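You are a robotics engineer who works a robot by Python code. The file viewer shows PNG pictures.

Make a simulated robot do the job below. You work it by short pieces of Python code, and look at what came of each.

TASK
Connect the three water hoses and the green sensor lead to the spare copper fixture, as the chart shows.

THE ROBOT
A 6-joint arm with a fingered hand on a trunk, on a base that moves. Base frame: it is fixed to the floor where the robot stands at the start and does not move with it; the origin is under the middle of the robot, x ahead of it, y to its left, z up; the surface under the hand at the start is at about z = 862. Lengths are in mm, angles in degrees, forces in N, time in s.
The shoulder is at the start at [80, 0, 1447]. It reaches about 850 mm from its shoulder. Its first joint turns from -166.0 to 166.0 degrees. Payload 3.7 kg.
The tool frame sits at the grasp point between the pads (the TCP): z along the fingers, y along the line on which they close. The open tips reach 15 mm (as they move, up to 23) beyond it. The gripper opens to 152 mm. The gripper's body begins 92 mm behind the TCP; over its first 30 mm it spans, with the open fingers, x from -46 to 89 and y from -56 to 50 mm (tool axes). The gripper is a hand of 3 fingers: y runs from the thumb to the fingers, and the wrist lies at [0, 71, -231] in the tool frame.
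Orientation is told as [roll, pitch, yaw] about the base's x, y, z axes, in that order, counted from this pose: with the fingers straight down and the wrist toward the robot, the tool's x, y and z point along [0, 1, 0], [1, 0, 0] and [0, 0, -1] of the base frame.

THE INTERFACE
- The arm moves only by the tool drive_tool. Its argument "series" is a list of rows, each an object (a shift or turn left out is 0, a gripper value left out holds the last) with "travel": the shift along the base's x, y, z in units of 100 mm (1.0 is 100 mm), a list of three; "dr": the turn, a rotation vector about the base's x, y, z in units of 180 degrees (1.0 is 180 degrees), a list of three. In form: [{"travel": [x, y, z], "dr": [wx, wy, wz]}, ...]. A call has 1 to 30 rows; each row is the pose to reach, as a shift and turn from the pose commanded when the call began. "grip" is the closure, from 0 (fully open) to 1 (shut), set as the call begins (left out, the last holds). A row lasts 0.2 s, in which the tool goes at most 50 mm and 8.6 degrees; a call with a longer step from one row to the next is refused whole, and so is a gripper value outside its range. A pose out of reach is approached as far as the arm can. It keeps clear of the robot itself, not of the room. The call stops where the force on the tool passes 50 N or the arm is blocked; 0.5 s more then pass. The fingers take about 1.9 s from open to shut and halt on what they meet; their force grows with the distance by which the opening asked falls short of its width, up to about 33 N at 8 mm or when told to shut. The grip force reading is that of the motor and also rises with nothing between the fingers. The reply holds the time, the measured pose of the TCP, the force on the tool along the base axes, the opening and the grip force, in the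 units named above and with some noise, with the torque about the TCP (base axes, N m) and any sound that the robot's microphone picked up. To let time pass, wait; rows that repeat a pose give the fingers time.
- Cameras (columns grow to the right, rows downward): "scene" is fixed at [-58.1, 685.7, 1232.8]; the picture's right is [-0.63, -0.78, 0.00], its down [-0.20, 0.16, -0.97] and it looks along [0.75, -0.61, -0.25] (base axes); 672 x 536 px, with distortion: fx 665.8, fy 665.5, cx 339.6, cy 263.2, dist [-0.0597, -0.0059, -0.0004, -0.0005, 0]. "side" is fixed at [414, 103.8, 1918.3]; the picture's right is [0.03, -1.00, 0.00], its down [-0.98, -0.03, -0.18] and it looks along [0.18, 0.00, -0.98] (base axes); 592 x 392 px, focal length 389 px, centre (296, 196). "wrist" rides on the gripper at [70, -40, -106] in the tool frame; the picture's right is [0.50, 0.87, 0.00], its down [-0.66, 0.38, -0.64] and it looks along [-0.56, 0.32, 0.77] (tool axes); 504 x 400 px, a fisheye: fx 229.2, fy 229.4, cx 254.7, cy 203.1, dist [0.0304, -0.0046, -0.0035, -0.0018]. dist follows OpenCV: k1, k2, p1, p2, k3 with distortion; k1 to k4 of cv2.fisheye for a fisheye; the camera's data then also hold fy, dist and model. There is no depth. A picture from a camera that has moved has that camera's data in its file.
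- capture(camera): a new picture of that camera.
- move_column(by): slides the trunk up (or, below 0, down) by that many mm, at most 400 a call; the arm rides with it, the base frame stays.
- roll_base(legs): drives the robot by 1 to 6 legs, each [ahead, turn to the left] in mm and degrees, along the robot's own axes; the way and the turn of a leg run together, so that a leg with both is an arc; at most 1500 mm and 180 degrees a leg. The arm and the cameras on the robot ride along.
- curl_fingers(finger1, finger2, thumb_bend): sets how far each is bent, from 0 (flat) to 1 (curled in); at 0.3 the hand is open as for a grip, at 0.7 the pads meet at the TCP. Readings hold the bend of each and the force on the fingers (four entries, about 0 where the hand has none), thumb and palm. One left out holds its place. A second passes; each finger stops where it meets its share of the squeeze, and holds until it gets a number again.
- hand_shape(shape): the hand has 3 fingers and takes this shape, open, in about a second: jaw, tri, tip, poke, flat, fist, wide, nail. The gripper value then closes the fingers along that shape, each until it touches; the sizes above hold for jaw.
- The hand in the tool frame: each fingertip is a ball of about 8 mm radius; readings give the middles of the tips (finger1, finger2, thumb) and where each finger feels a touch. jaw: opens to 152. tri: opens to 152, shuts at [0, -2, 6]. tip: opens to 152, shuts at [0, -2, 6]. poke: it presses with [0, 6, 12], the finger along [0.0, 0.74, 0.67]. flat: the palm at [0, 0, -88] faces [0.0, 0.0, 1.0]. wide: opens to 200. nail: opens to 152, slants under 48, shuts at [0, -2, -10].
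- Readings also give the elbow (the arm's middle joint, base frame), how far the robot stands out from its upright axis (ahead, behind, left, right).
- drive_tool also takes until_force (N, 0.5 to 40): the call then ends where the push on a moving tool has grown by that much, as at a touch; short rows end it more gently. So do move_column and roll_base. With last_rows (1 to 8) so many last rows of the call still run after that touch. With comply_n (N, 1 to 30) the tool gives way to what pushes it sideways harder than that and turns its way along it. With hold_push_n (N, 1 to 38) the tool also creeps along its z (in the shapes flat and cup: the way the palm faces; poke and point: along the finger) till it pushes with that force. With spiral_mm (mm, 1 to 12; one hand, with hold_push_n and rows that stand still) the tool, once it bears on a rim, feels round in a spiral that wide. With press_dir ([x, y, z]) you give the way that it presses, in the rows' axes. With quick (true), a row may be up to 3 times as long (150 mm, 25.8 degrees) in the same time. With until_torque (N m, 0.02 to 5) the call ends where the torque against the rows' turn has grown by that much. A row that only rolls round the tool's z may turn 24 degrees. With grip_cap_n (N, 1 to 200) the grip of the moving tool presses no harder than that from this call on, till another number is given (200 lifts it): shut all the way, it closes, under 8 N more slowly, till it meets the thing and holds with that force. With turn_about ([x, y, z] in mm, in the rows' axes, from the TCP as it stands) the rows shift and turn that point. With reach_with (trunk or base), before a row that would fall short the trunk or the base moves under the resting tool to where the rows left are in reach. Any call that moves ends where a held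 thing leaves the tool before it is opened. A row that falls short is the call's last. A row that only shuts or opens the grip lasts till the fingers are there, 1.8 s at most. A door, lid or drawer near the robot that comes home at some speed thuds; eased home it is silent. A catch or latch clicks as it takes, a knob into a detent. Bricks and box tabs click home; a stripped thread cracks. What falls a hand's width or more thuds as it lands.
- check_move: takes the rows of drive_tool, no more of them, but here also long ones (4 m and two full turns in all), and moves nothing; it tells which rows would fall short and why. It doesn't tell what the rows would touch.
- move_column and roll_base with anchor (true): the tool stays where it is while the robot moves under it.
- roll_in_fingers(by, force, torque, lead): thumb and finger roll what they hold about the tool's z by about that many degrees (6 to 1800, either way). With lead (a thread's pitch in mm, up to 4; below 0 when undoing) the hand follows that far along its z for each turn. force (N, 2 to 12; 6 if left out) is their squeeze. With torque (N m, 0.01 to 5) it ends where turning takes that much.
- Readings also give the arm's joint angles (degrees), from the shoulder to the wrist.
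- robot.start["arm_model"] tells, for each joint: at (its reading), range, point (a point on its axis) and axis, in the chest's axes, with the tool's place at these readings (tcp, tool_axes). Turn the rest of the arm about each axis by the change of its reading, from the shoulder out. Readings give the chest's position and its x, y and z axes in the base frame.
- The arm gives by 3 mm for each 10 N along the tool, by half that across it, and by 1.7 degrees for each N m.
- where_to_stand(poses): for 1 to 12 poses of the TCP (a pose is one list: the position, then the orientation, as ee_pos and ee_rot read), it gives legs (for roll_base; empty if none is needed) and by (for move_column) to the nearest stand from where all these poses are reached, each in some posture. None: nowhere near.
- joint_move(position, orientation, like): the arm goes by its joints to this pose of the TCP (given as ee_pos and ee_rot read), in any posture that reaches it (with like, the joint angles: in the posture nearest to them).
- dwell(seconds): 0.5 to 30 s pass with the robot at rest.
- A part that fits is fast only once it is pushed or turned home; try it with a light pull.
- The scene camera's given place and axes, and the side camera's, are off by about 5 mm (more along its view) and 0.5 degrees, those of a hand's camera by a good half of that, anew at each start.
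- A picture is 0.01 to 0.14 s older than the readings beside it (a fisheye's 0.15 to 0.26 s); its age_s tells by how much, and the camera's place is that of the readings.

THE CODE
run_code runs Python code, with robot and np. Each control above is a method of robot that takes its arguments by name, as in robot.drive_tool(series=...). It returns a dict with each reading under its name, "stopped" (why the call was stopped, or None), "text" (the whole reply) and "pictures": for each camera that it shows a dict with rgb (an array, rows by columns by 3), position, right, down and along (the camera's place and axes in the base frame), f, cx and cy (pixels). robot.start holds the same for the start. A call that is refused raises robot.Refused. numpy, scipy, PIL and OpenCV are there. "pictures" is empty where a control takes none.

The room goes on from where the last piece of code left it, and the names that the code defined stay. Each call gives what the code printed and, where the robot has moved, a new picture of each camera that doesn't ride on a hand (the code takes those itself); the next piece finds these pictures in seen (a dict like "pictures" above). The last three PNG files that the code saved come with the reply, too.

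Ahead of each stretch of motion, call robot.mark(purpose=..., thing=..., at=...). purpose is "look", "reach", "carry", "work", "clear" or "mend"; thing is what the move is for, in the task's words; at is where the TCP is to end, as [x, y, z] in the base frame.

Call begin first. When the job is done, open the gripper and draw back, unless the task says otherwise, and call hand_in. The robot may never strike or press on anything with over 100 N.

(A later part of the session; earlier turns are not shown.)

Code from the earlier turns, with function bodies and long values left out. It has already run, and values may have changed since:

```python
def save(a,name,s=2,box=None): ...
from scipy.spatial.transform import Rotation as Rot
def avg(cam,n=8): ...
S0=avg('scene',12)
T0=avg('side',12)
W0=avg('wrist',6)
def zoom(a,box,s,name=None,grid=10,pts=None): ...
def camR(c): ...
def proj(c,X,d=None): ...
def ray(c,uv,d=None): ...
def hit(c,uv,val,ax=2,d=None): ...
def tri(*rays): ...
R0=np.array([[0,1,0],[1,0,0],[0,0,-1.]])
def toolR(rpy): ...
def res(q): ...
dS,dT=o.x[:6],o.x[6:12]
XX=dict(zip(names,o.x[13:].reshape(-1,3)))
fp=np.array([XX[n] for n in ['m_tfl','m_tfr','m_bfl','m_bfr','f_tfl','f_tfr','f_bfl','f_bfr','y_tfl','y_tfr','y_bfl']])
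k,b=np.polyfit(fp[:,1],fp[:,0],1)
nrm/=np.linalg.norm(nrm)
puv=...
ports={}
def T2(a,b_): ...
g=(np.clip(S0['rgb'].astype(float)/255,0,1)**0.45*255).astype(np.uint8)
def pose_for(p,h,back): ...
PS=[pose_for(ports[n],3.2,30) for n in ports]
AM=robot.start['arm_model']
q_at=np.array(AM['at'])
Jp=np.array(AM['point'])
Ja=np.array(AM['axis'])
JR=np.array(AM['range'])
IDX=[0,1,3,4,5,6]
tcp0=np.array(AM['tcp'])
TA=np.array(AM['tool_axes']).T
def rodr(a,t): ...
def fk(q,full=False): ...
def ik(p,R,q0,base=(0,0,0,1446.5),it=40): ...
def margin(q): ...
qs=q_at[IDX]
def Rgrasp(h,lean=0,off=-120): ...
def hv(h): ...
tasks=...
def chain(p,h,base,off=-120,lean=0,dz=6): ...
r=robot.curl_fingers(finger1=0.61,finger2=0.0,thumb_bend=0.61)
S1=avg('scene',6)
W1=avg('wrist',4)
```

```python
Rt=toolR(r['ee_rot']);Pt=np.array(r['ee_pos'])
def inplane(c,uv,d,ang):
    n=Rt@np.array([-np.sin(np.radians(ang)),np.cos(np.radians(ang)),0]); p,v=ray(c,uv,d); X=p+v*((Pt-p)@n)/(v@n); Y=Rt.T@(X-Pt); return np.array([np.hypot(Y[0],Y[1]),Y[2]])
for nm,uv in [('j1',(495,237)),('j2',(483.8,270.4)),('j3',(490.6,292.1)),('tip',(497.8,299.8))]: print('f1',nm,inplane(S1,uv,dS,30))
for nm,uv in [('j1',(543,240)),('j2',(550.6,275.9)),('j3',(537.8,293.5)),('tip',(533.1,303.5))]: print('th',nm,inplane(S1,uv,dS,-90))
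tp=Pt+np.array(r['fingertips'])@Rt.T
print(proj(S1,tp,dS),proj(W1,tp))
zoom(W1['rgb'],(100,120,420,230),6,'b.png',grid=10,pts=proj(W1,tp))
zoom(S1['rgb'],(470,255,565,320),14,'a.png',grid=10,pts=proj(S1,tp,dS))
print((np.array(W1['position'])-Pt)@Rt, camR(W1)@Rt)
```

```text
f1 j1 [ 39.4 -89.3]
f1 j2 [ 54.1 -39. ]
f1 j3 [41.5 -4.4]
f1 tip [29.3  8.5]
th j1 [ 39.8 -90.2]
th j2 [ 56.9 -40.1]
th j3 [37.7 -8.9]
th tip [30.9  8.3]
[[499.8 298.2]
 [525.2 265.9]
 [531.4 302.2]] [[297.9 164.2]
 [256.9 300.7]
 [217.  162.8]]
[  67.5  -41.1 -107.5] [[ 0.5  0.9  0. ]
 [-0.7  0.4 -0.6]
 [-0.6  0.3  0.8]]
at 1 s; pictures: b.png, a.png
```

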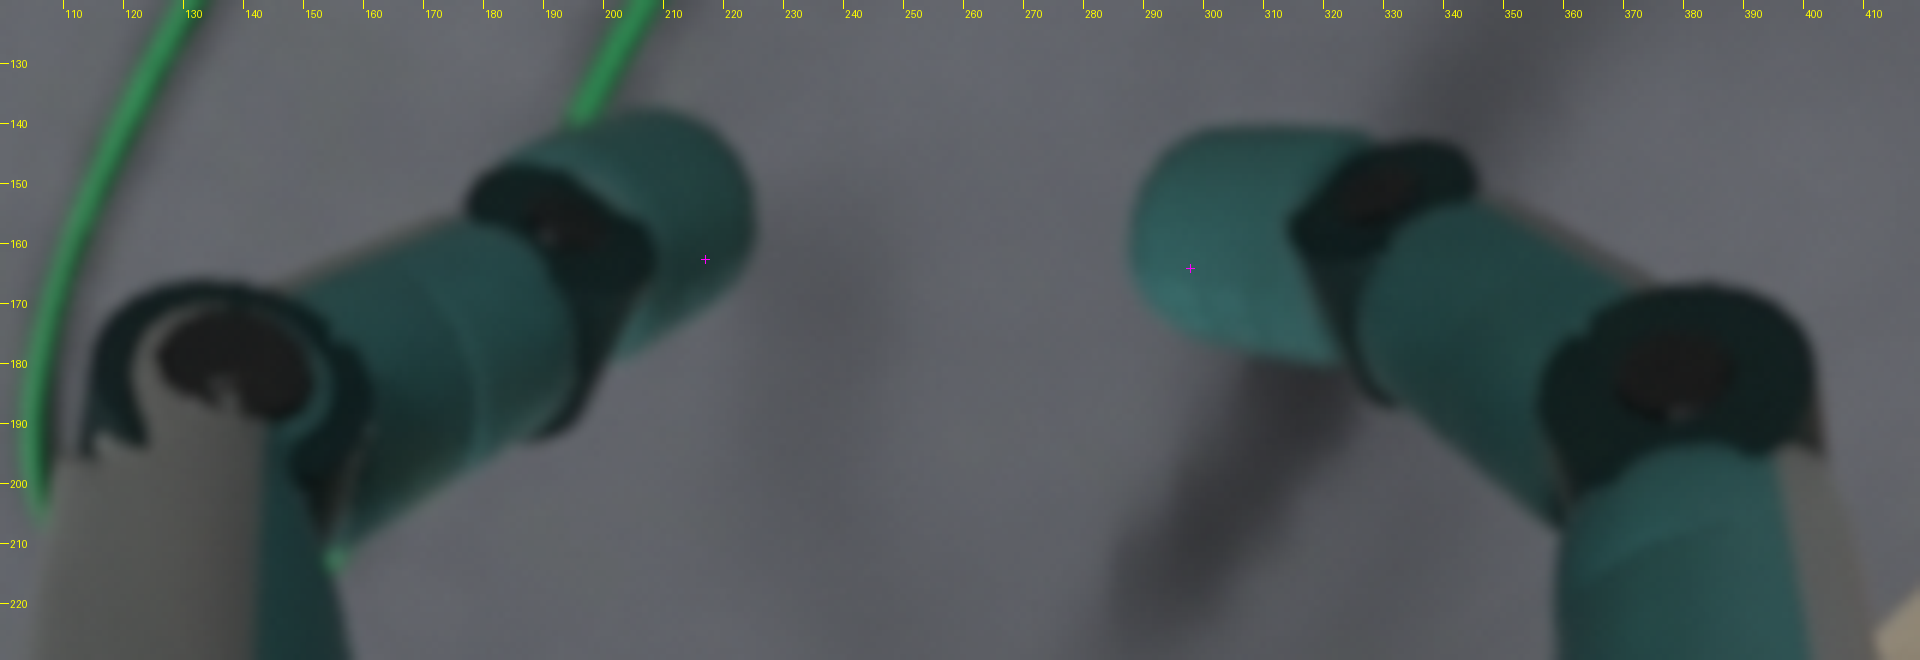

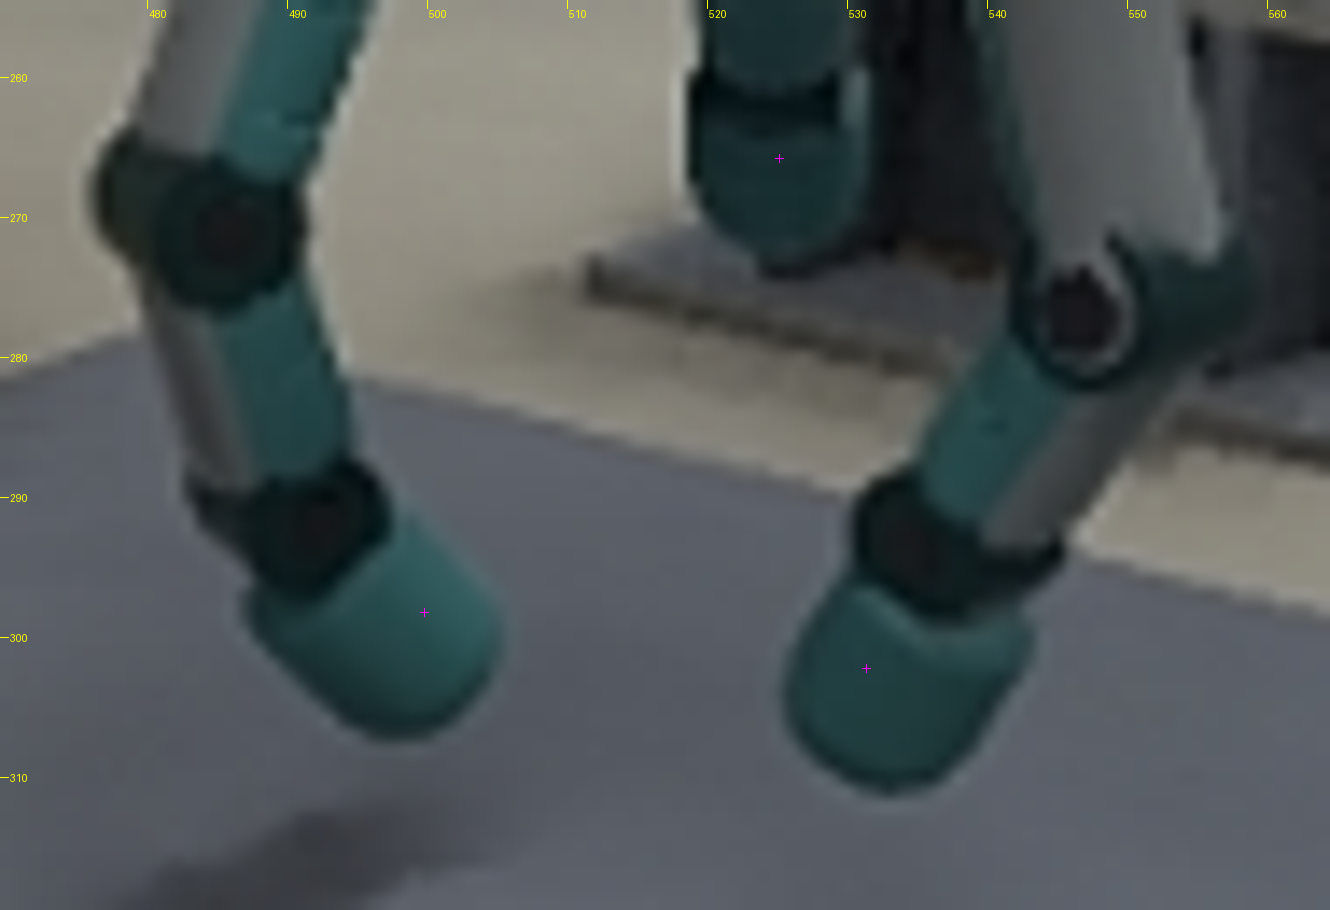

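```python
UT=np.array([np.sqrt(3)/2,-.5,0]); VT=np.array([.5,np.sqrt(3)/2,0])   # plug axis / pinch line in tool frame
PIN=UT*11.5+[0,0,8.3]
def gpose(p_pinch,h,lean=8,roll=0):
    R=rodr(hv(h),np.radians(roll))@Rgrasp(h,lean); return np.array(p_pinch)-R@PIN,R
WT=TA.T@(Jp[5]-tcp0)
L1=np.linalg.norm(Jp[3]-Jp[1]);print(WT,L1,np.linalg.norm(Jp[5]-Jp[3]))
def seed(P_,R,base):
    w=P_+R@WT-[base[0],base[1],base[3]]; w=rodr(np.array([0,0,1.]),-np.radians(base[2]))@w
    az=np.degrees(np.arctan2(w[1],w[0]-80)); y=Rot.from_matrix(R@R0.T).as_euler('xyz',degrees=True)[2]-base[2]
    rel=(y-az+180)%360-180
    return [-az,15,80,-np.sin(np.radians(rel))*35,-100,-rel*.95]
def solve(P_,R,base): return ik(P_,R,seed(P_,R,base),base,it=25)
def feas(n,base,lean=8):
    p,h=tasks[n]; q,e=solve(*gpose(p-19*hv(h),h,lean),base)
    m=margin(q); m[2]-=15
    return m.min() if e<.5 else -99
import time;t=time.time()
print('base'.ljust(22),*[n.rjust(5) for n in tasks])
for bx in (120,160,200,240):
  for by in (-200,-130,-60,0,60,130,200):
    base=(bx,by,0,1475)
    print(str(base).ljust(22),*[str(int(feas(n,base))).rjust(5) for n in tasks])
print(time.time()-t)
```

```text
[   0.    70.7 -230.5] 343.16666504775776 264.02774475422086
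base                      G1    G2    W1    W2    R1    R2    B1    B2   RET   SUP     A     B     C     D  TEMP PROBE
(120, -200, 0, 1475)       5     5    32    38   -99   -99   -99   -99   -99   -99   -99   -99    12    27    33    31
(120, -130, 0, 1475)      -1    -2    41    46   -99   -99   -99   -99   -99   -99   -99    21    31    36    38    20
(120, -60, 0, 1475)       -8    -9    42    41   -99   -99   -99   -99   -99   -99    26    35    39    40    39   -99
(120, 0, 0, 1475)        -11   -14    39    40   -99    13   -99     3   -99   -99    37    41    42    40    35   -99
(120, 60, 0, 1475)       -13   -16    38    37    24    35     3    -8   -99    21    42    43    41    36    27   -99
(120, 130, 0, 1475)      -10   -14    32    28    25    26    -8   -14    24    36    44    41    36    26    -3   -99
(120, 200, 0, 1475)       -2    -9    24    22    17    17   -12   -15    38    44    42    35    24   -99   -99   -99
(160, -200, 0, 1475)       5     7    25    32   -99   -99   -99   -99   -99   -99   -99    21    35    44    49    42
(160, -130, 0, 1475)      -2    -2    36    39   -99   -99   -99   -99   -99   -99    28    39    47    51    51    38
(160, -60, 0, 1475)      -10   -10    35    34   -99   -99   -99   -99   -99   -99    43    49    53    49    45    27
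(160, 0, 0, 1475)        -14   -15    32    33    24    32   -99    -5   -99    22    50    54    49    44    40   -99
(160, 60, 0, 1475)       -16   -18    32    34    32    34    -5   -13    21    38    53    48    43    39    37   -99
(160, 130, 0, 1475)      -14   -17    30    25    23    25   -13   -17    38    45    46    42    38    35    31   -99
(160, 200, 0, 1475)       -9   -12    21    18    15    17   -16   -18    45    53    40    37    34    29   -99   -99
(200, -200, 0, 1475)       6     9    17    25   -99   -99   -99   -99   -99   -99    20    29    35    42    49    38
(200, -130, 0, 1475)      -2    -1    29    33   -99   -99   -99   -99   -99   -99    30    37    44    51    49    33
(200, -60, 0, 1475)      -11   -11    30    29    16    23   -99     2   -99    14    38    45    50    47    42    30
(200, 0, 0, 1475)        -16   -16    27    27    39    42     0    -9    11    26    46    49    46    41    36    28
(200, 60, 0, 1475)       -18   -19    26    28    32    34    -9   -15    24    32    48    46    40    36    32   -99
(200, 130, 0, 1475)      -17   -18    28    22    23    26   -15   -19    32    41    44    39    34    31    29   -99
(200, 200, 0, 1475)      -12   -14    17    14    14    17   -18   -20    40    47    37    33    29    28    29   -99
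(240, -200, 0, 1475)       9    13     9    17   -99   -99   -99   -99   -99   -99    17    23    30    38    44    35
(240, -130, 0, 1475)      -1     1    21    29   -99   -99   -99   -99   -99   -99    24    31    39    43    41    29
(240, -60, 0, 1475)      -11   -10    25    24    32    35   -99    -2   -99    13    33    41    41    40    40    25
(240, 0, 0, 1475)        -17   -17    22    22    40    43    -4   -10    12    19    42    40    39    39    34    24
(240, 60, 0, 1475)       -19   -19    22    23    32    36   -11   -16    18    27    39    39    38    33    28    22
(240, 130, 0, 1475)      -18   -18    24    19    24    28   -17   -20    26    36    38    37    31    27    24   -99
(240, 200, 0, 1475)      -14   -14    13    10    15    19   -19   -20    36    39    35    29    25    23    22   -99
4.537595272064209
at 1 s; pictures: none, as the robot has not moved
```

```python
state={'r':r}
def cur():
    r=state['r']; return np.array(r['ee_pos'],float),toolR(r['ee_rot'])
def rpy(R): return Rot.from_matrix(R@R0.T).as_euler('xyz',degrees=True)
from scipy.interpolate import CubicSpline,PchipInterpolator
from scipy.spatial.transform import Slerp
def plan(way,v=35,w=7.0,nmin=2,start=None):
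    """way: list of (P,R); smooth rows from the present pose"""
    P0,Rc=start if start is not None else cur()
    Ps=np.array([P0]+[a for a,b in way]);Rs=Rot.from_matrix([Rc]+[b for a,b in way])
    seg=[max(np.linalg.norm(Ps[i+1]-Ps[i])/v,np.degrees((Rs[i+1]*Rs[i].inv()).magnitude())/w,1e-3) for i in range(len(way))]
    T=np.r_[0,np.cumsum(seg)]
    f=PchipInterpolator(T,Ps) if len(way)>1 else (lambda t: Ps[0]+np.outer(t/T[-1],Ps[1]-Ps[0]))
    sl=Slerp(T,Rs)
    n=max(nmin,int(np.ceil(T[-1]*1.1)))
    while True:
        s=np.arange(1,n+1)/n; s=0.7*s+0.3*(3*s**2-2*s**3); tt=np.clip(s*T[-1],0,T[-1])
        PP=np.vstack([P0,f(tt)]);RR=Rot.concatenate([Rot.from_matrix(Rc),sl(tt)])
        if np.linalg.norm(np.diff(PP,axis=0),axis=1).max()<48 and np.degrees((RR[1:]*RR[:-1].inv()).magnitude()).max()<8.4: break
        n+=1
    return [{'travel':((PP[i]-P0)/100).tolist(),'dr':((RR[i]*RR[0].inv()).as_rotvec()/np.pi).tolist()} for i in range(1,n+1)]
def brief(r):
    keys=['time','ee_pos','ee_rot','contact_force','mean force','moment','bend','finger forces','fingertips','joint angles','robot x, y, heading','chest position']
    print('stopped:',r['stopped'],'|',' '.join(f"{k}={np.round(np.array(r[k]),2).tolist()}" for k in keys if k in r))
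    known=set(robot.start.keys())|{'mean force'}
    for l in r['text'].split('\n'):
        if l.split(':')[0] not in known: print('  >>',l)
def do(fn,**kw):
    r=getattr(robot,fn)(**kw); state['r']=r; brief(r); return r
def go(way,v=35,w=7.0,nmin=2,hold=0,**kw):
    rows=plan(way,v,w,nmin); rows+= [rows[-1]]*hold
    assert len(rows)<=30,len(rows)
    return do('drive_tool',series=rows,**kw)
def base_now():
    r=state['r'];c=r['chest position'];ax=r['chest axes'][0]; return (c[0],c[1],np.degrees(np.arctan2(ax[1],ax[0])),c[2])
g1=XX['G1f']-19*hv(84); 
hov=gpose([g1[0],g1[1],870.5+40],84,8)
print(hov[0],rpy(hov[1]))
for th,dist in [(-41,232),(-43,235)]:
  for zc in (1446.5,1476):
    print(th,dist,zc)
    for base in [(0,0,0,zc),(0,0,th/2,zc),(0,0,th,zc)]+[(d*np.cos(np.radians(th)),d*np.sin(np.radians(th)),th,zc) for d in (dist*.25,dist*.5,dist*.75,dist)]:
        q,e=solve(*hov,base); print('  ',np.round(base),q,round(e,1))
print(robot.check_move(series=plan([hov]))['text'])
```

```text
[482.1 -32.3 917.1] [  6.9   4.  -35.8]
-41 232 1446.5
   [   0.    0.    0. 1446.] [  13.    31.    59.7   26.6 -127.9   29.8] 0.0
   [   0.    0.  -20. 1446.] [ -11.    30.9   60.    28.9 -126.3   33.8] 0.0
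   [   0.    0.  -41. 1446.] [ -34.6   33.5   55.2   30.1 -122.9   35.9] 0.0
   [  44.  -38.  -41. 1446.] [ -39.    23.5   72.7   35.3 -126.8   45.2] 0.0
   [  88.  -76.  -41. 1446.] [ -44.4   15.5   85.1   39.7 -127.    53.9] 0.0
   [ 131. -114.  -41. 1446.] [ -51.1    8.8   94.5   43.2 -124.8   62.1] 0.0
   [ 175. -152.  -41. 1446.] [ -59.3    3.3  101.5   45.5 -120.2   70.1] 0.0
-41 232 1476
   [   0    0    0 1476] [  13.    32.4   50.7   24.4 -121.    25.9] 0.0
   [   0.    0.  -20. 1476.] [ -11.    32.2   51.    26.6 -119.6   29.5] 0.0
   [   0    0  -41 1476] [ -34.6   35.3   45.2   27.9 -115.8   31.3] 0.0
   [  44.  -38.  -41. 1476.] [ -39.    24.    65.4   32.7 -121.2   40.7] 0.0
   [  88.  -76.  -41. 1476.] [ -44.4   15.5   78.6   37.  -122.    49. ] 0.0
   [ 131. -114.  -41. 1476.] [ -51.1    8.6   88.3   40.5 -120.    57.1] 0.0
   [ 175. -152.  -41. 1476.] [ -59.3    2.9   95.5   43.1 -115.7   65.1] 0.0
-43 235 1446.5
   [   0.    0.    0. 1446.] [  13.    31.    59.7   26.6 -127.9   29.8] 0.0
   [   0.    0.  -22. 1446.] [ -12.1   30.9   59.9   29.  -126.2   33.9] 0.0
   [   0.    0.  -43. 1446.] [ -36.9   33.9   54.5   30.2 -122.5   35.9] 0.0
   [  43.  -40.  -43. 1446.] [ -41.6   24.    71.8   35.4 -126.2   45.5] 0.0
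   [  86.  -80.  -43. 1446.] [ -47.3   16.2   84.    39.9 -126.3   54.4] 0.0
   [ 129. -120.  -43. 1446.] [ -54.2    9.8   93.2   43.3 -123.7   62.9] 0.0
   [ 172. -160.  -43. 1446.] [ -62.7    4.6   99.8   45.6 -119.1   71. ] 0.0
-43 235 1476
   [   0    0    0 1476] [  13.    32.4   50.7   24.4 -121.    25.9] 0.0
   [   0.    0.  -22. 1476.] [ -12.1   32.3   50.9   26.7 -119.5   29.7] 0.0
   [   0    0  -43 1476] [ -36.9   35.8   44.3   28.  -115.3   31.3] 0.0
   [  43.  -40.  -43. 1476.] [ -41.6   24.5   64.5   32.9 -120.6   41. ] 0.0
   [  86.  -80.  -43. 1476.] [ -47.3   16.2   77.6   37.2 -121.2   49.6] 0.0
   [ 129. -120.  -43. 1476.] [ -54.2    9.6   87.    40.7 -119.    57.9] 0.0
   [ 172. -160.  -43. 1476.] [ -62.7    4.3   93.8   43.3 -114.5   66. ] 0.0
would fall short: row 1, 2, 3, 4, 5, 6 (row 1: joint 5 at its end (1 is at the shoulder); short by 8.0 mm and 3.0 degrees; no clear posture reaches the last pose from here; it does with the tool turned by [5.0, -29.0, -4.0] degrees about the base axes; with reach_with the robot looks for a place from which the rows are in reach)
fingertips at the last pose, as now bent (base frame): [[505.0, -21.0, 913.0], [469.0, -147.0, 914.0], [459.0, -16.0, 912.0]]
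at 1 s; pictures: scene, side
```

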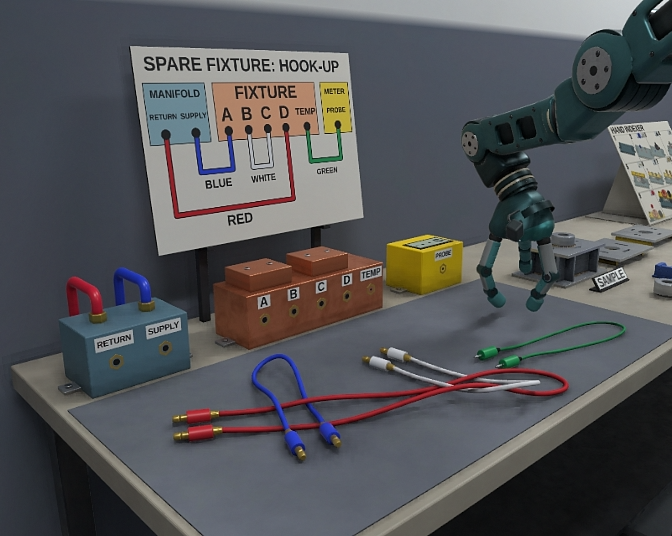

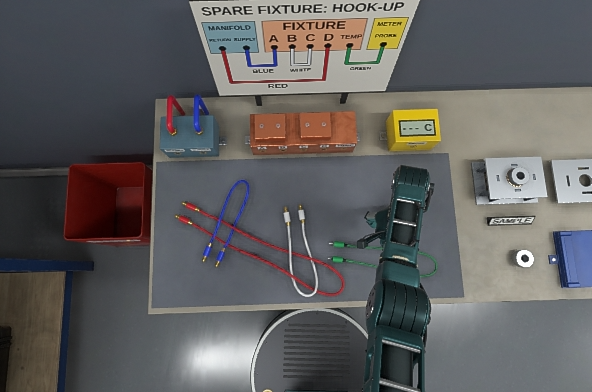

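```python
th,dist=-39,285
stand1=(dist*np.cos(np.radians(th)),dist*np.sin(np.radians(th)),th,1476)
print(stand1,{n:int(feas(n,stand1)) for n in tasks})
print(solve(*hov,stand1))
wait=(np.array([510,-50,940.]),rodr(np.array([0,1.,0]),np.radians(-20))@hov[1])
for base in [(0,0,0,1476),(0,0,th/2,1476),(0,0,th,1476)]+[(d*np.cos(np.radians(th)),d*np.sin(np.radians(th)),th,1476) for d in (dist*.25,dist*.5,dist*.75,dist)]:
    q,e=solve(*wait,base); print('  ',np.round(base),q,round(e,1))
print(robot.check_move(series=plan([wait]))['text'])
```

```text
(np.float64(221.48659901523672), np.float64(-179.35631144920364), -39, 1476) {'G1': 10, 'G2': 13, 'W1': 13, 'W2': 20, 'R1': -99, 'R2': -99, 'B1': -99, 'B2': -99, 'RET': -99, 'SUP': -99, 'A': -99, 'B': 27, 'C': 32, 'D': 38, 'TEMP': 45, 'PROBE': 41}
(array([ -65.2,   -3. ,  102.2,   44.6, -110.8,   71.8]), np.float64(0.013992317015287983))
   [   0    0    0 1476] [  16.9   21.7   75.2   26.2 -117.6   19.1] 0.0
   [   0.    0.  -20. 1476.] [  -6.2   21.2   76.    27.5 -116.2   22.9] 0.0
   [   0    0  -39 1476] [ -29.2   22.8   73.5   28.3 -113.7   25.8] 0.0
   [  55.  -45.  -39. 1476.] [ -34.6   11.8   89.9   30.9 -115.9   34. ] 0.0
   [ 111.  -90.  -39. 1476.] [ -42.1    2.5  102.1   32.8 -114.4   42.4] 0.0
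   [ 166. -135.  -39. 1476.] [ -52.5   -5.6  110.9   33.7 -109.6   52. ] 0.0
   [ 221. -179.  -39. 1476.] [ -67.   -11.7  116.6   33.1 -101.6   63.8] 0.0
would fall short: row 1, 2, 3, 4, 5, 6, 7 (row 1: joint 5 at its end (1 is at the shoulder); short by 8.0 mm and 4.0 degrees; no clear posture reaches the last pose from here; it does with the tool turned by [3.0, -15.0, -1.0] degrees about the base axes; with reach_with the robot looks for a place from which the rows are in reach)
fingertips at the last pose, as now bent (base frame): [[533.0, -39.0, 944.0], [499.0, -165.0, 933.0], [490.0, -34.0, 928.0]]
at 1 s; pictures: scene, side
```

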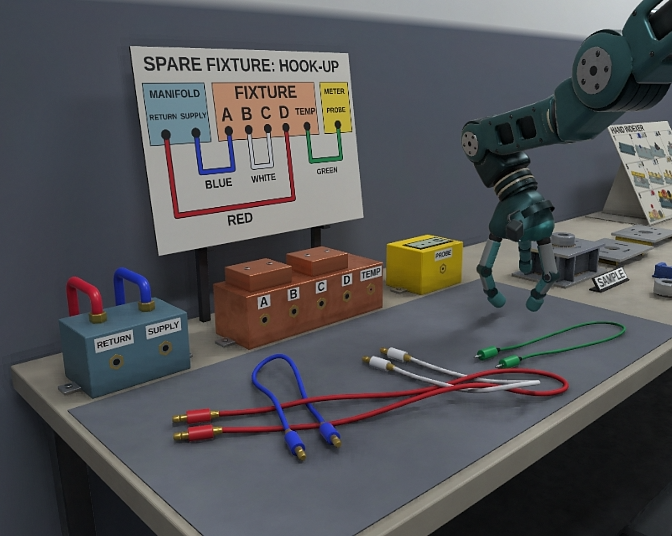

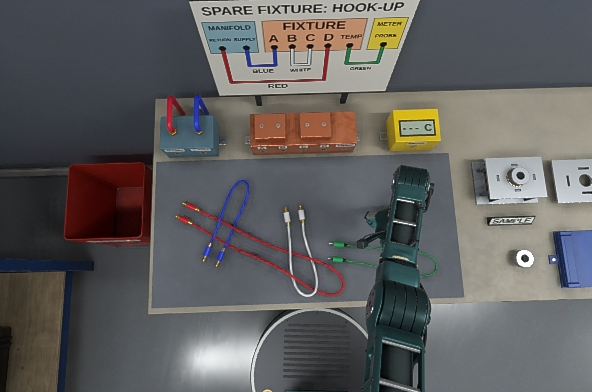

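```python
bases=[(0,0,0,1476),(0,0,th,1476)]+[(d*np.cos(np.radians(th)),d*np.sin(np.radians(th)),th,1476) for d in (dist*.25,dist*.5,dist*.75,dist)]
for x in (520,545,570):
  for tilt in (10,20,28):
    wt=(np.array([x,-50,925.]),rodr(np.array([0,1.,0]),np.radians(-tilt))@hov[1])
    out=[solve(*wt,b_) for b_ in bases]
    print(x,tilt,[ (int(q[4]),int(q[2])) if e<.5 else None for q,e in out])
def simpath(way,base,start=None,q0=None,**kw):
    P0,Rc=start if start is not None else cur()
    q=np.array(state['r']['joint angles'])[IDX] if q0 is None else q0
    ms=[]
    for row in plan(way,start=(P0,Rc),**kw):
        q,e=ik(P0+100*np.array(row['travel']),Rot.from_rotvec(np.pi*np.array(row['dr'])).as_matrix()@Rc,q,base); ms.append(int(margin(q).min()) if e<.5 else -99)
    return ms,q
P_,R_=cur()
wait=(np.array([550,-50,925.]),rodr(np.array([0,1.,0]),np.radians(-20))@hov[1])
print(simpath([wait],(0,0,0,1476),start=(P_+[0,0,30],R_)))
```

```text
520 10 [(-115, 54), (-111, 50), (-117, 73), (-118, 88), (-115, 99), (-108, 106)]
520 20 [(-113, 68), (-109, 66), (-112, 84), (-111, 97), (-107, 106), (-99, 112)]
520 28 [(-108, 76), (-104, 75), (-106, 90), (-104, 101), (-98, 110), (-90, 115)]
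545 10 [(-109, 40), (-104, 35), (-115, 65), (-117, 82), (-115, 94), (-109, 102)]
545 20 [(-109, 59), (-105, 57), (-110, 77), (-110, 91), (-107, 101), (-101, 108)]
545 28 [(-106, 69), (-102, 67), (-104, 84), (-103, 97), (-99, 106), (-92, 111)]
570 10 [None, None, (-111, 55), (-115, 75), (-114, 88), (-110, 97)]
570 20 [(-104, 49), (-100, 45), (-107, 70), (-109, 85), (-107, 97), (-102, 104)]
570 28 [(-102, 60), (-98, 58), (-102, 78), (-102, 91), (-99, 101), (-93, 108)]
([-1, -2, -1, 0, 1, 3, 6], array([  15.5,   30. ,   58. ,   25.1, -108.9,   16.3]))
at 1 s; pictures: none, as the robot has not moved
```

```python
robot.mark(purpose='reach',thing='green sensor lead plug',at=[482,-32,877])
do('move_column',by=30)
P_,R_=cur()
mid=(np.array([543,-98,940.]),rodr(np.array([0,1.,0]),np.radians(-11))@toolR([2,1,-10]))
print(simpath([mid,wait],base_now()))
print(robot.check_move(series=plan([mid,wait]))['text'])
r=go([mid,wait])
obs=[]
def snap(tag,n=4,cams=('scene','wrist','side')):
    o={'tag':tag,'r':state['r']}
    for c in cams: o[c]=avg(c,n)
    obs.append(o); return o
o=snap('wait')
zoom(o['wrist']['rgb'],(0,0,504,400),3,'a.png',grid=20)
```

```text
stopped: None | time=2.4 ee_pos=[520.7, -126.3, 952.1] ee_rot=[0.0, -0.1, 0.0] contact_force=[0.0, 0.1, 0.1] moment=[-0.01, -0.01, 0.04] bend=[0.61, 0.01, 0.6] finger forces=[0.1, 0.0, 0.1, 0.0, 0.0, 0.1] fingertips=[[21.5, 13.8, 6.3], [-99.6, 57.3, -13.8], [0.1, -25.9, 6.1]] joint angles=[13.8, 49.0, 0.0, 27.3, -9.7, -115.1, -14.8] robot x, y, heading=[0.1, 3.4, -0.2] chest position=[0.2, -0.3, 1477.5]
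([0, 0, 0, 1, 3, 4, 6], array([  15.5,   30. ,   57.6,   25. , -108.6,   16.2]))
every row is in reach
fingertips at the last pose, as now bent (base frame): [[573.0, -39.0, 930.0], [539.0, -164.0, 919.0], [531.0, -34.0, 915.0]]
stopped: None | time=4.1 ee_pos=[547.4, -51.3, 925.6] ee_rot=[18.6, -12.2, -36.6] contact_force=[0.4, -0.6, -0.5] moment=[0.0, 0.02, 0.0] bend=[0.61, 0.01, 0.6] finger forces=[0.1, 0.0, 0.0, 0.1, 0.1, 0.0] fingertips=[[21.5, 13.8, 6.3], [-99.6, 57.3, -13.8], [0.1, -25.9, 6.1]] joint angles=[15.6, 29.5, 0.0, 58.8, 24.9, -109.2, 16.5] robot x, y, heading=[0.1, 3.4, -0.2] chest position=[-1.1, -0.5, 1477.3]
  >> joints allow a turn about the tool's z of: [150.0, -190.0]
at 4 s; pictures: scene, side, a.png
```

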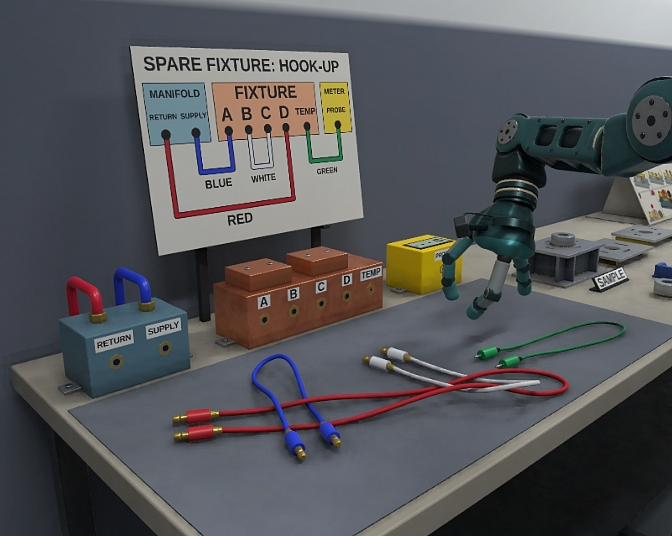

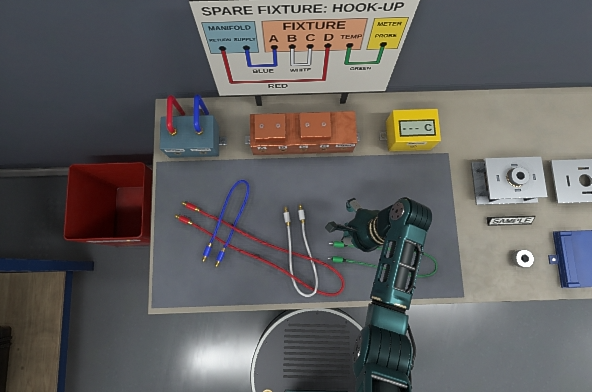

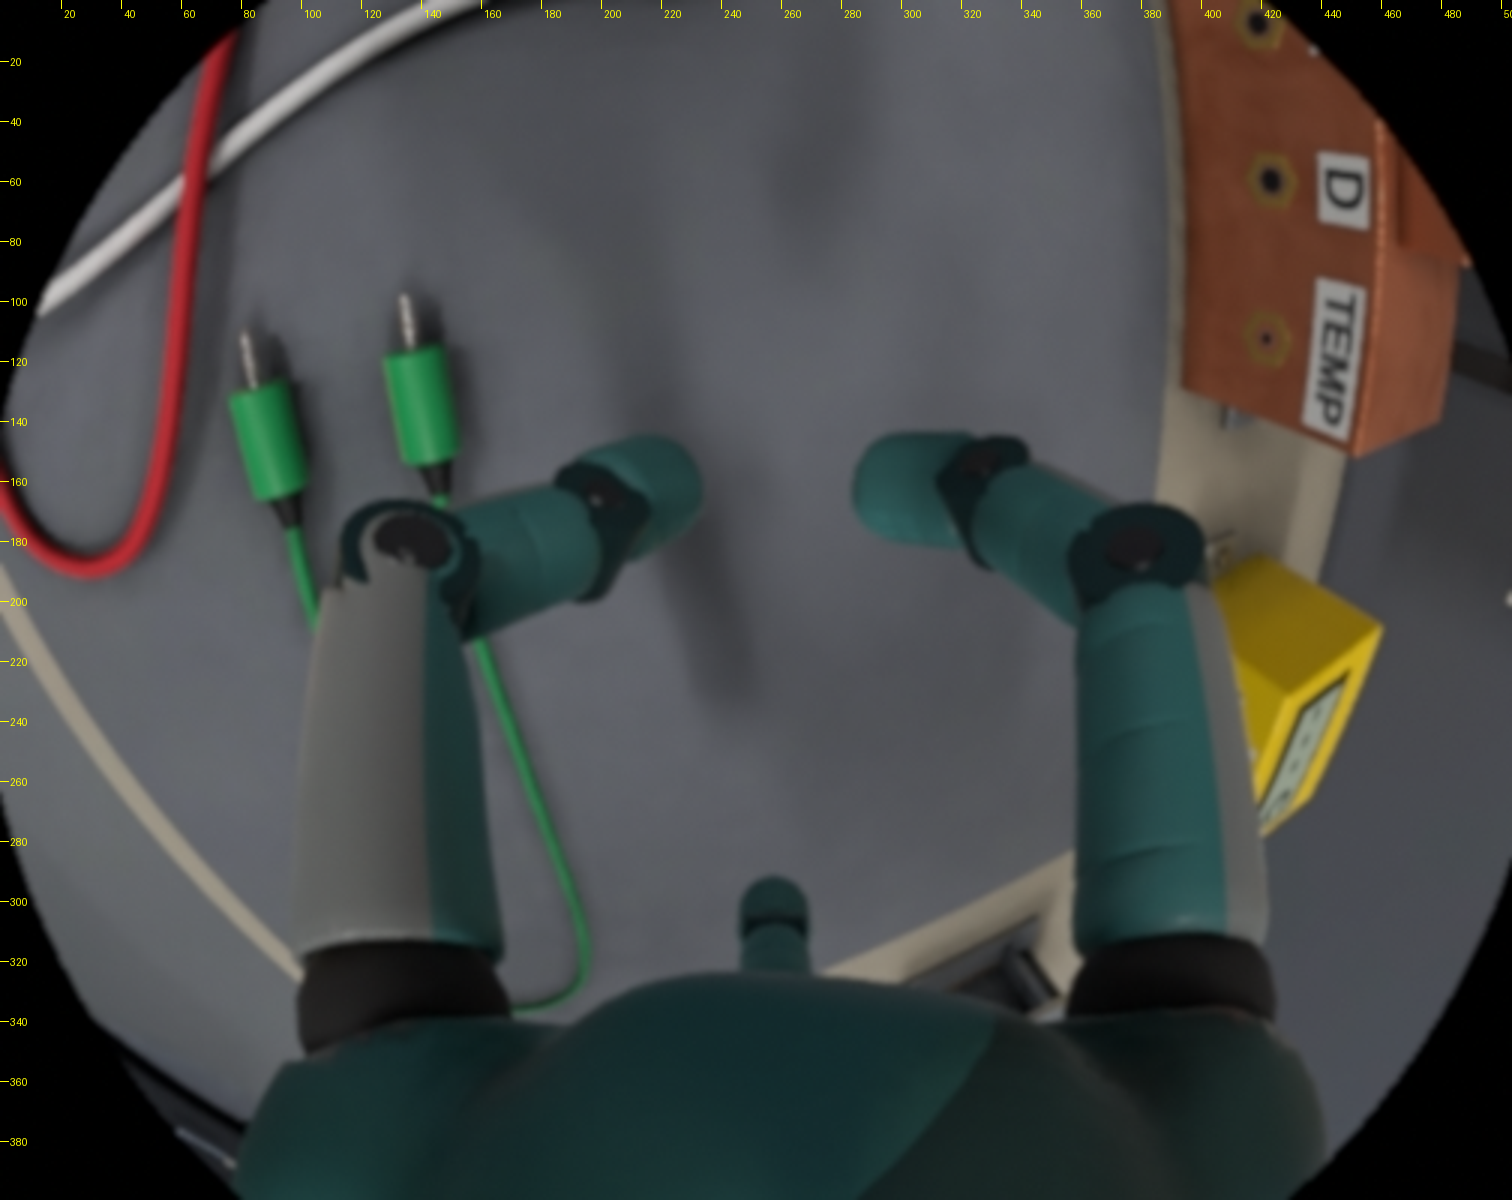

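```python
Wc=o['wrist']
for n in ('C','D','TEMP'): print(n,proj(Wc,ports[n]))
for n in ('G1t','G1f','G1e','G2t','G2f','G2e','f_tfr','f_bfr','y_tfl','y_tbl'): print(n,proj(Wc,XX[n]))
P_,R_=cur();tp=P_+np.array(state['r']['fingertips'])@R_.T
print(proj(Wc,tp),proj(o['scene'],tp,dS))
zoom(Wc['rgb'],(170,120,350,220),8,'b.png',pts=proj(Wc,tp))
zoom(o['scene']['rgb'],(430,230,545,330),10,'a.png',pts=proj(o['scene'],tp,dS))
r=do('roll_base',legs=[[0,-39],[285,0]],anchor=True)
```

```text
C [[415.3   8. ]]
D [[419.5  60.2]]
TEMP [[417.8 112.5]]
G1t [[131.5  99.4]]
G1f [[134.6 116.2]]
G1e [[142.9 164.8]]
G2t [[ 80.9 112. ]]
G2f [[ 84.1 129.1]]
G2e [[ 95.6 176. ]]
f_tfr [[447.7 150.6]]
f_bfr [[389.9 128.9]]
y_tfl [[425.7 230.7]]
y_tbl [[457.8 206.5]]
[[292.5 167.6]
 [253.8 301.5]
 [214.4 165.9]] [[454.5 292.6]
 [524.2 288.1]
 [473.4 309.9]]
stopped: None | time=15.7 ee_pos=[546.1, -52.9, 924.4] ee_rot=[18.7, -12.1, -37.4] contact_force=[-1.3, -1.0, -0.1] moment=[0.02, 0.02, 0.01] bend=[0.61, 0.01, 0.6] finger forces=[0.0, 0.0, 0.0, 0.0, 0.0, 0.0] fingertips=[[21.5, 13.8, 6.3], [-99.6, 57.3, -13.8], [0.1, -25.9, 6.1]] joint angles=[-60.9, -7.3, 0.0, 109.2, 33.0, -101.6, 58.2] robot x, y, heading=[221.8, -175.2, -38.8] chest position=[220.8, -174.5, 1477.6]
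at 16 s; pictures: scene, side, b.png, a.png
```

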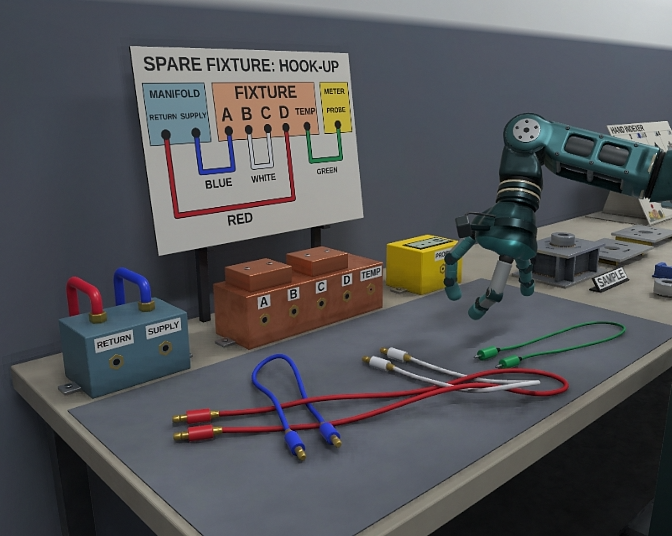

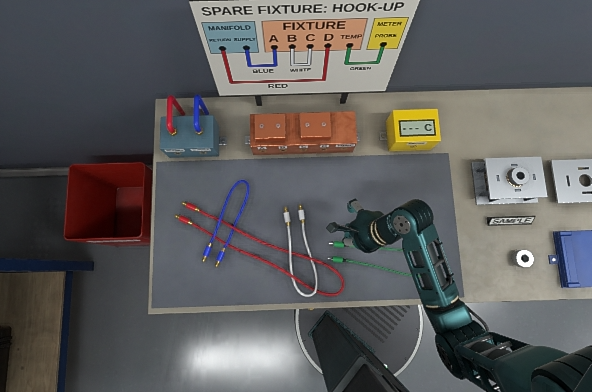

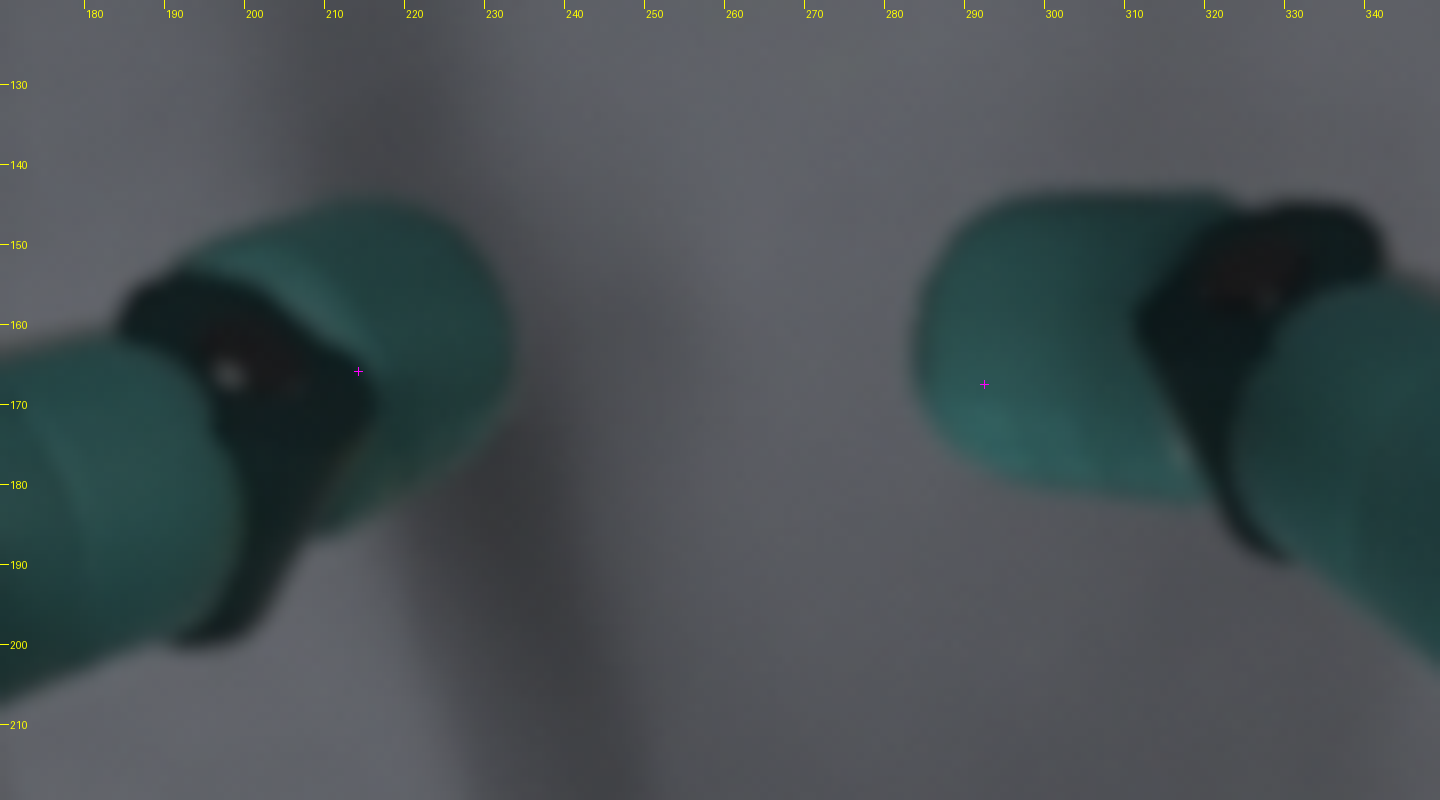

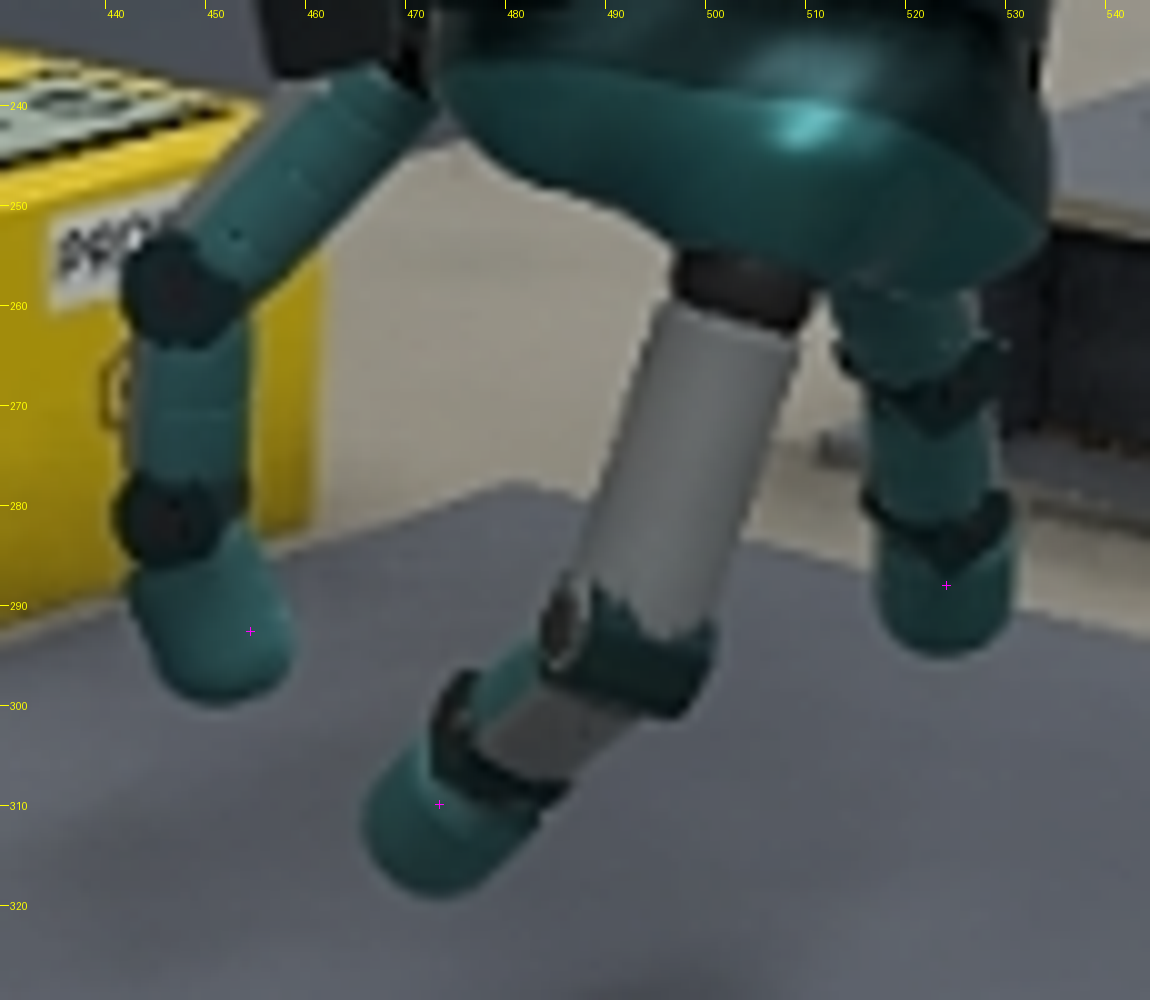

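```python
def camtool(c,r):
    R=toolR(r['ee_rot']); return (np.array(c['position'])-np.array(r['ee_pos']))@R, camR(c)@R
o=snap('wait2')
for c,r_ in [(W0,robot.start),(obs[0]['wrist'],obs[0]['r']),(o['wrist'],o['r'])]:
    p,M=camtool(c,r_); print(p.round(2).tolist(),M.round(4).tolist())
hov=gpose([g1[0],g1[1],870.5+30],84,8)
print(simpath([hov],base_now()))
r=go([hov],v=30,w=6,hold=1)
o=snap('hovG1')
p,M=camtool(o['wrist'],o['r']); print(p.round(2).tolist(),M.round(4).tolist())
Wc=o['wrist']
zoom(Wc['rgb'],(100,0,420,330),4,'a.png',grid=20,pts=proj(Wc,[XX[n] for n in ('G1t','G1f','G1e','G2t','G2f','G2e')]))
```

```text
[67.5, -41.11, -107.47] [[0.4991, 0.8666, 0.0014], [-0.6636, 0.3832, -0.6425], [-0.5573, 0.3197, 0.7664]]
[69.73, -39.18, -106.81] [[0.499, 0.8666, 0.0003], [-0.6633, 0.3821, -0.6434], [-0.5577, 0.3209, 0.7655]]
[68.44, -40.28, -106.77] [[0.5011, 0.8653, -0.0011], [-0.6623, 0.3828, -0.644], [-0.5569, 0.3234, 0.765]]
([11, 8, 6, 5], array([ -63.7,   -3.3,  100. ,   43.8, -109.7,   69.2]))
stopped: None | time=16.8 ee_pos=[480.5, -30.3, 908.6] ee_rot=[6.9, 3.7, -35.9] contact_force=[-0.4, 0.0, -0.8] moment=[0.02, -0.01, 0.02] bend=[0.61, 0.01, 0.6] finger forces=[0.0, 0.0, 0.0, 0.0, 0.0, 0.0] fingertips=[[21.5, 13.8, 6.3], [-99.6, 57.3, -13.8], [0.1, -25.9, 6.1]] joint angles=[-64.0, -3.8, 0.0, 101.0, 43.7, -109.8, 69.8] robot x, y, heading=[221.7, -175.1, -38.8] chest position=[221.1, -172.7, 1477.6]
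  >> joints allow a turn about the tool's z of: [100.0, -10.0]
[69.18, -38.15, -106.33] [[0.4996, 0.8663, -0.0007], [-0.662, 0.3813, -0.6453], [-0.5586, 0.3229, 0.764]]
at 17 s; pictures: scene, side, a.png
```

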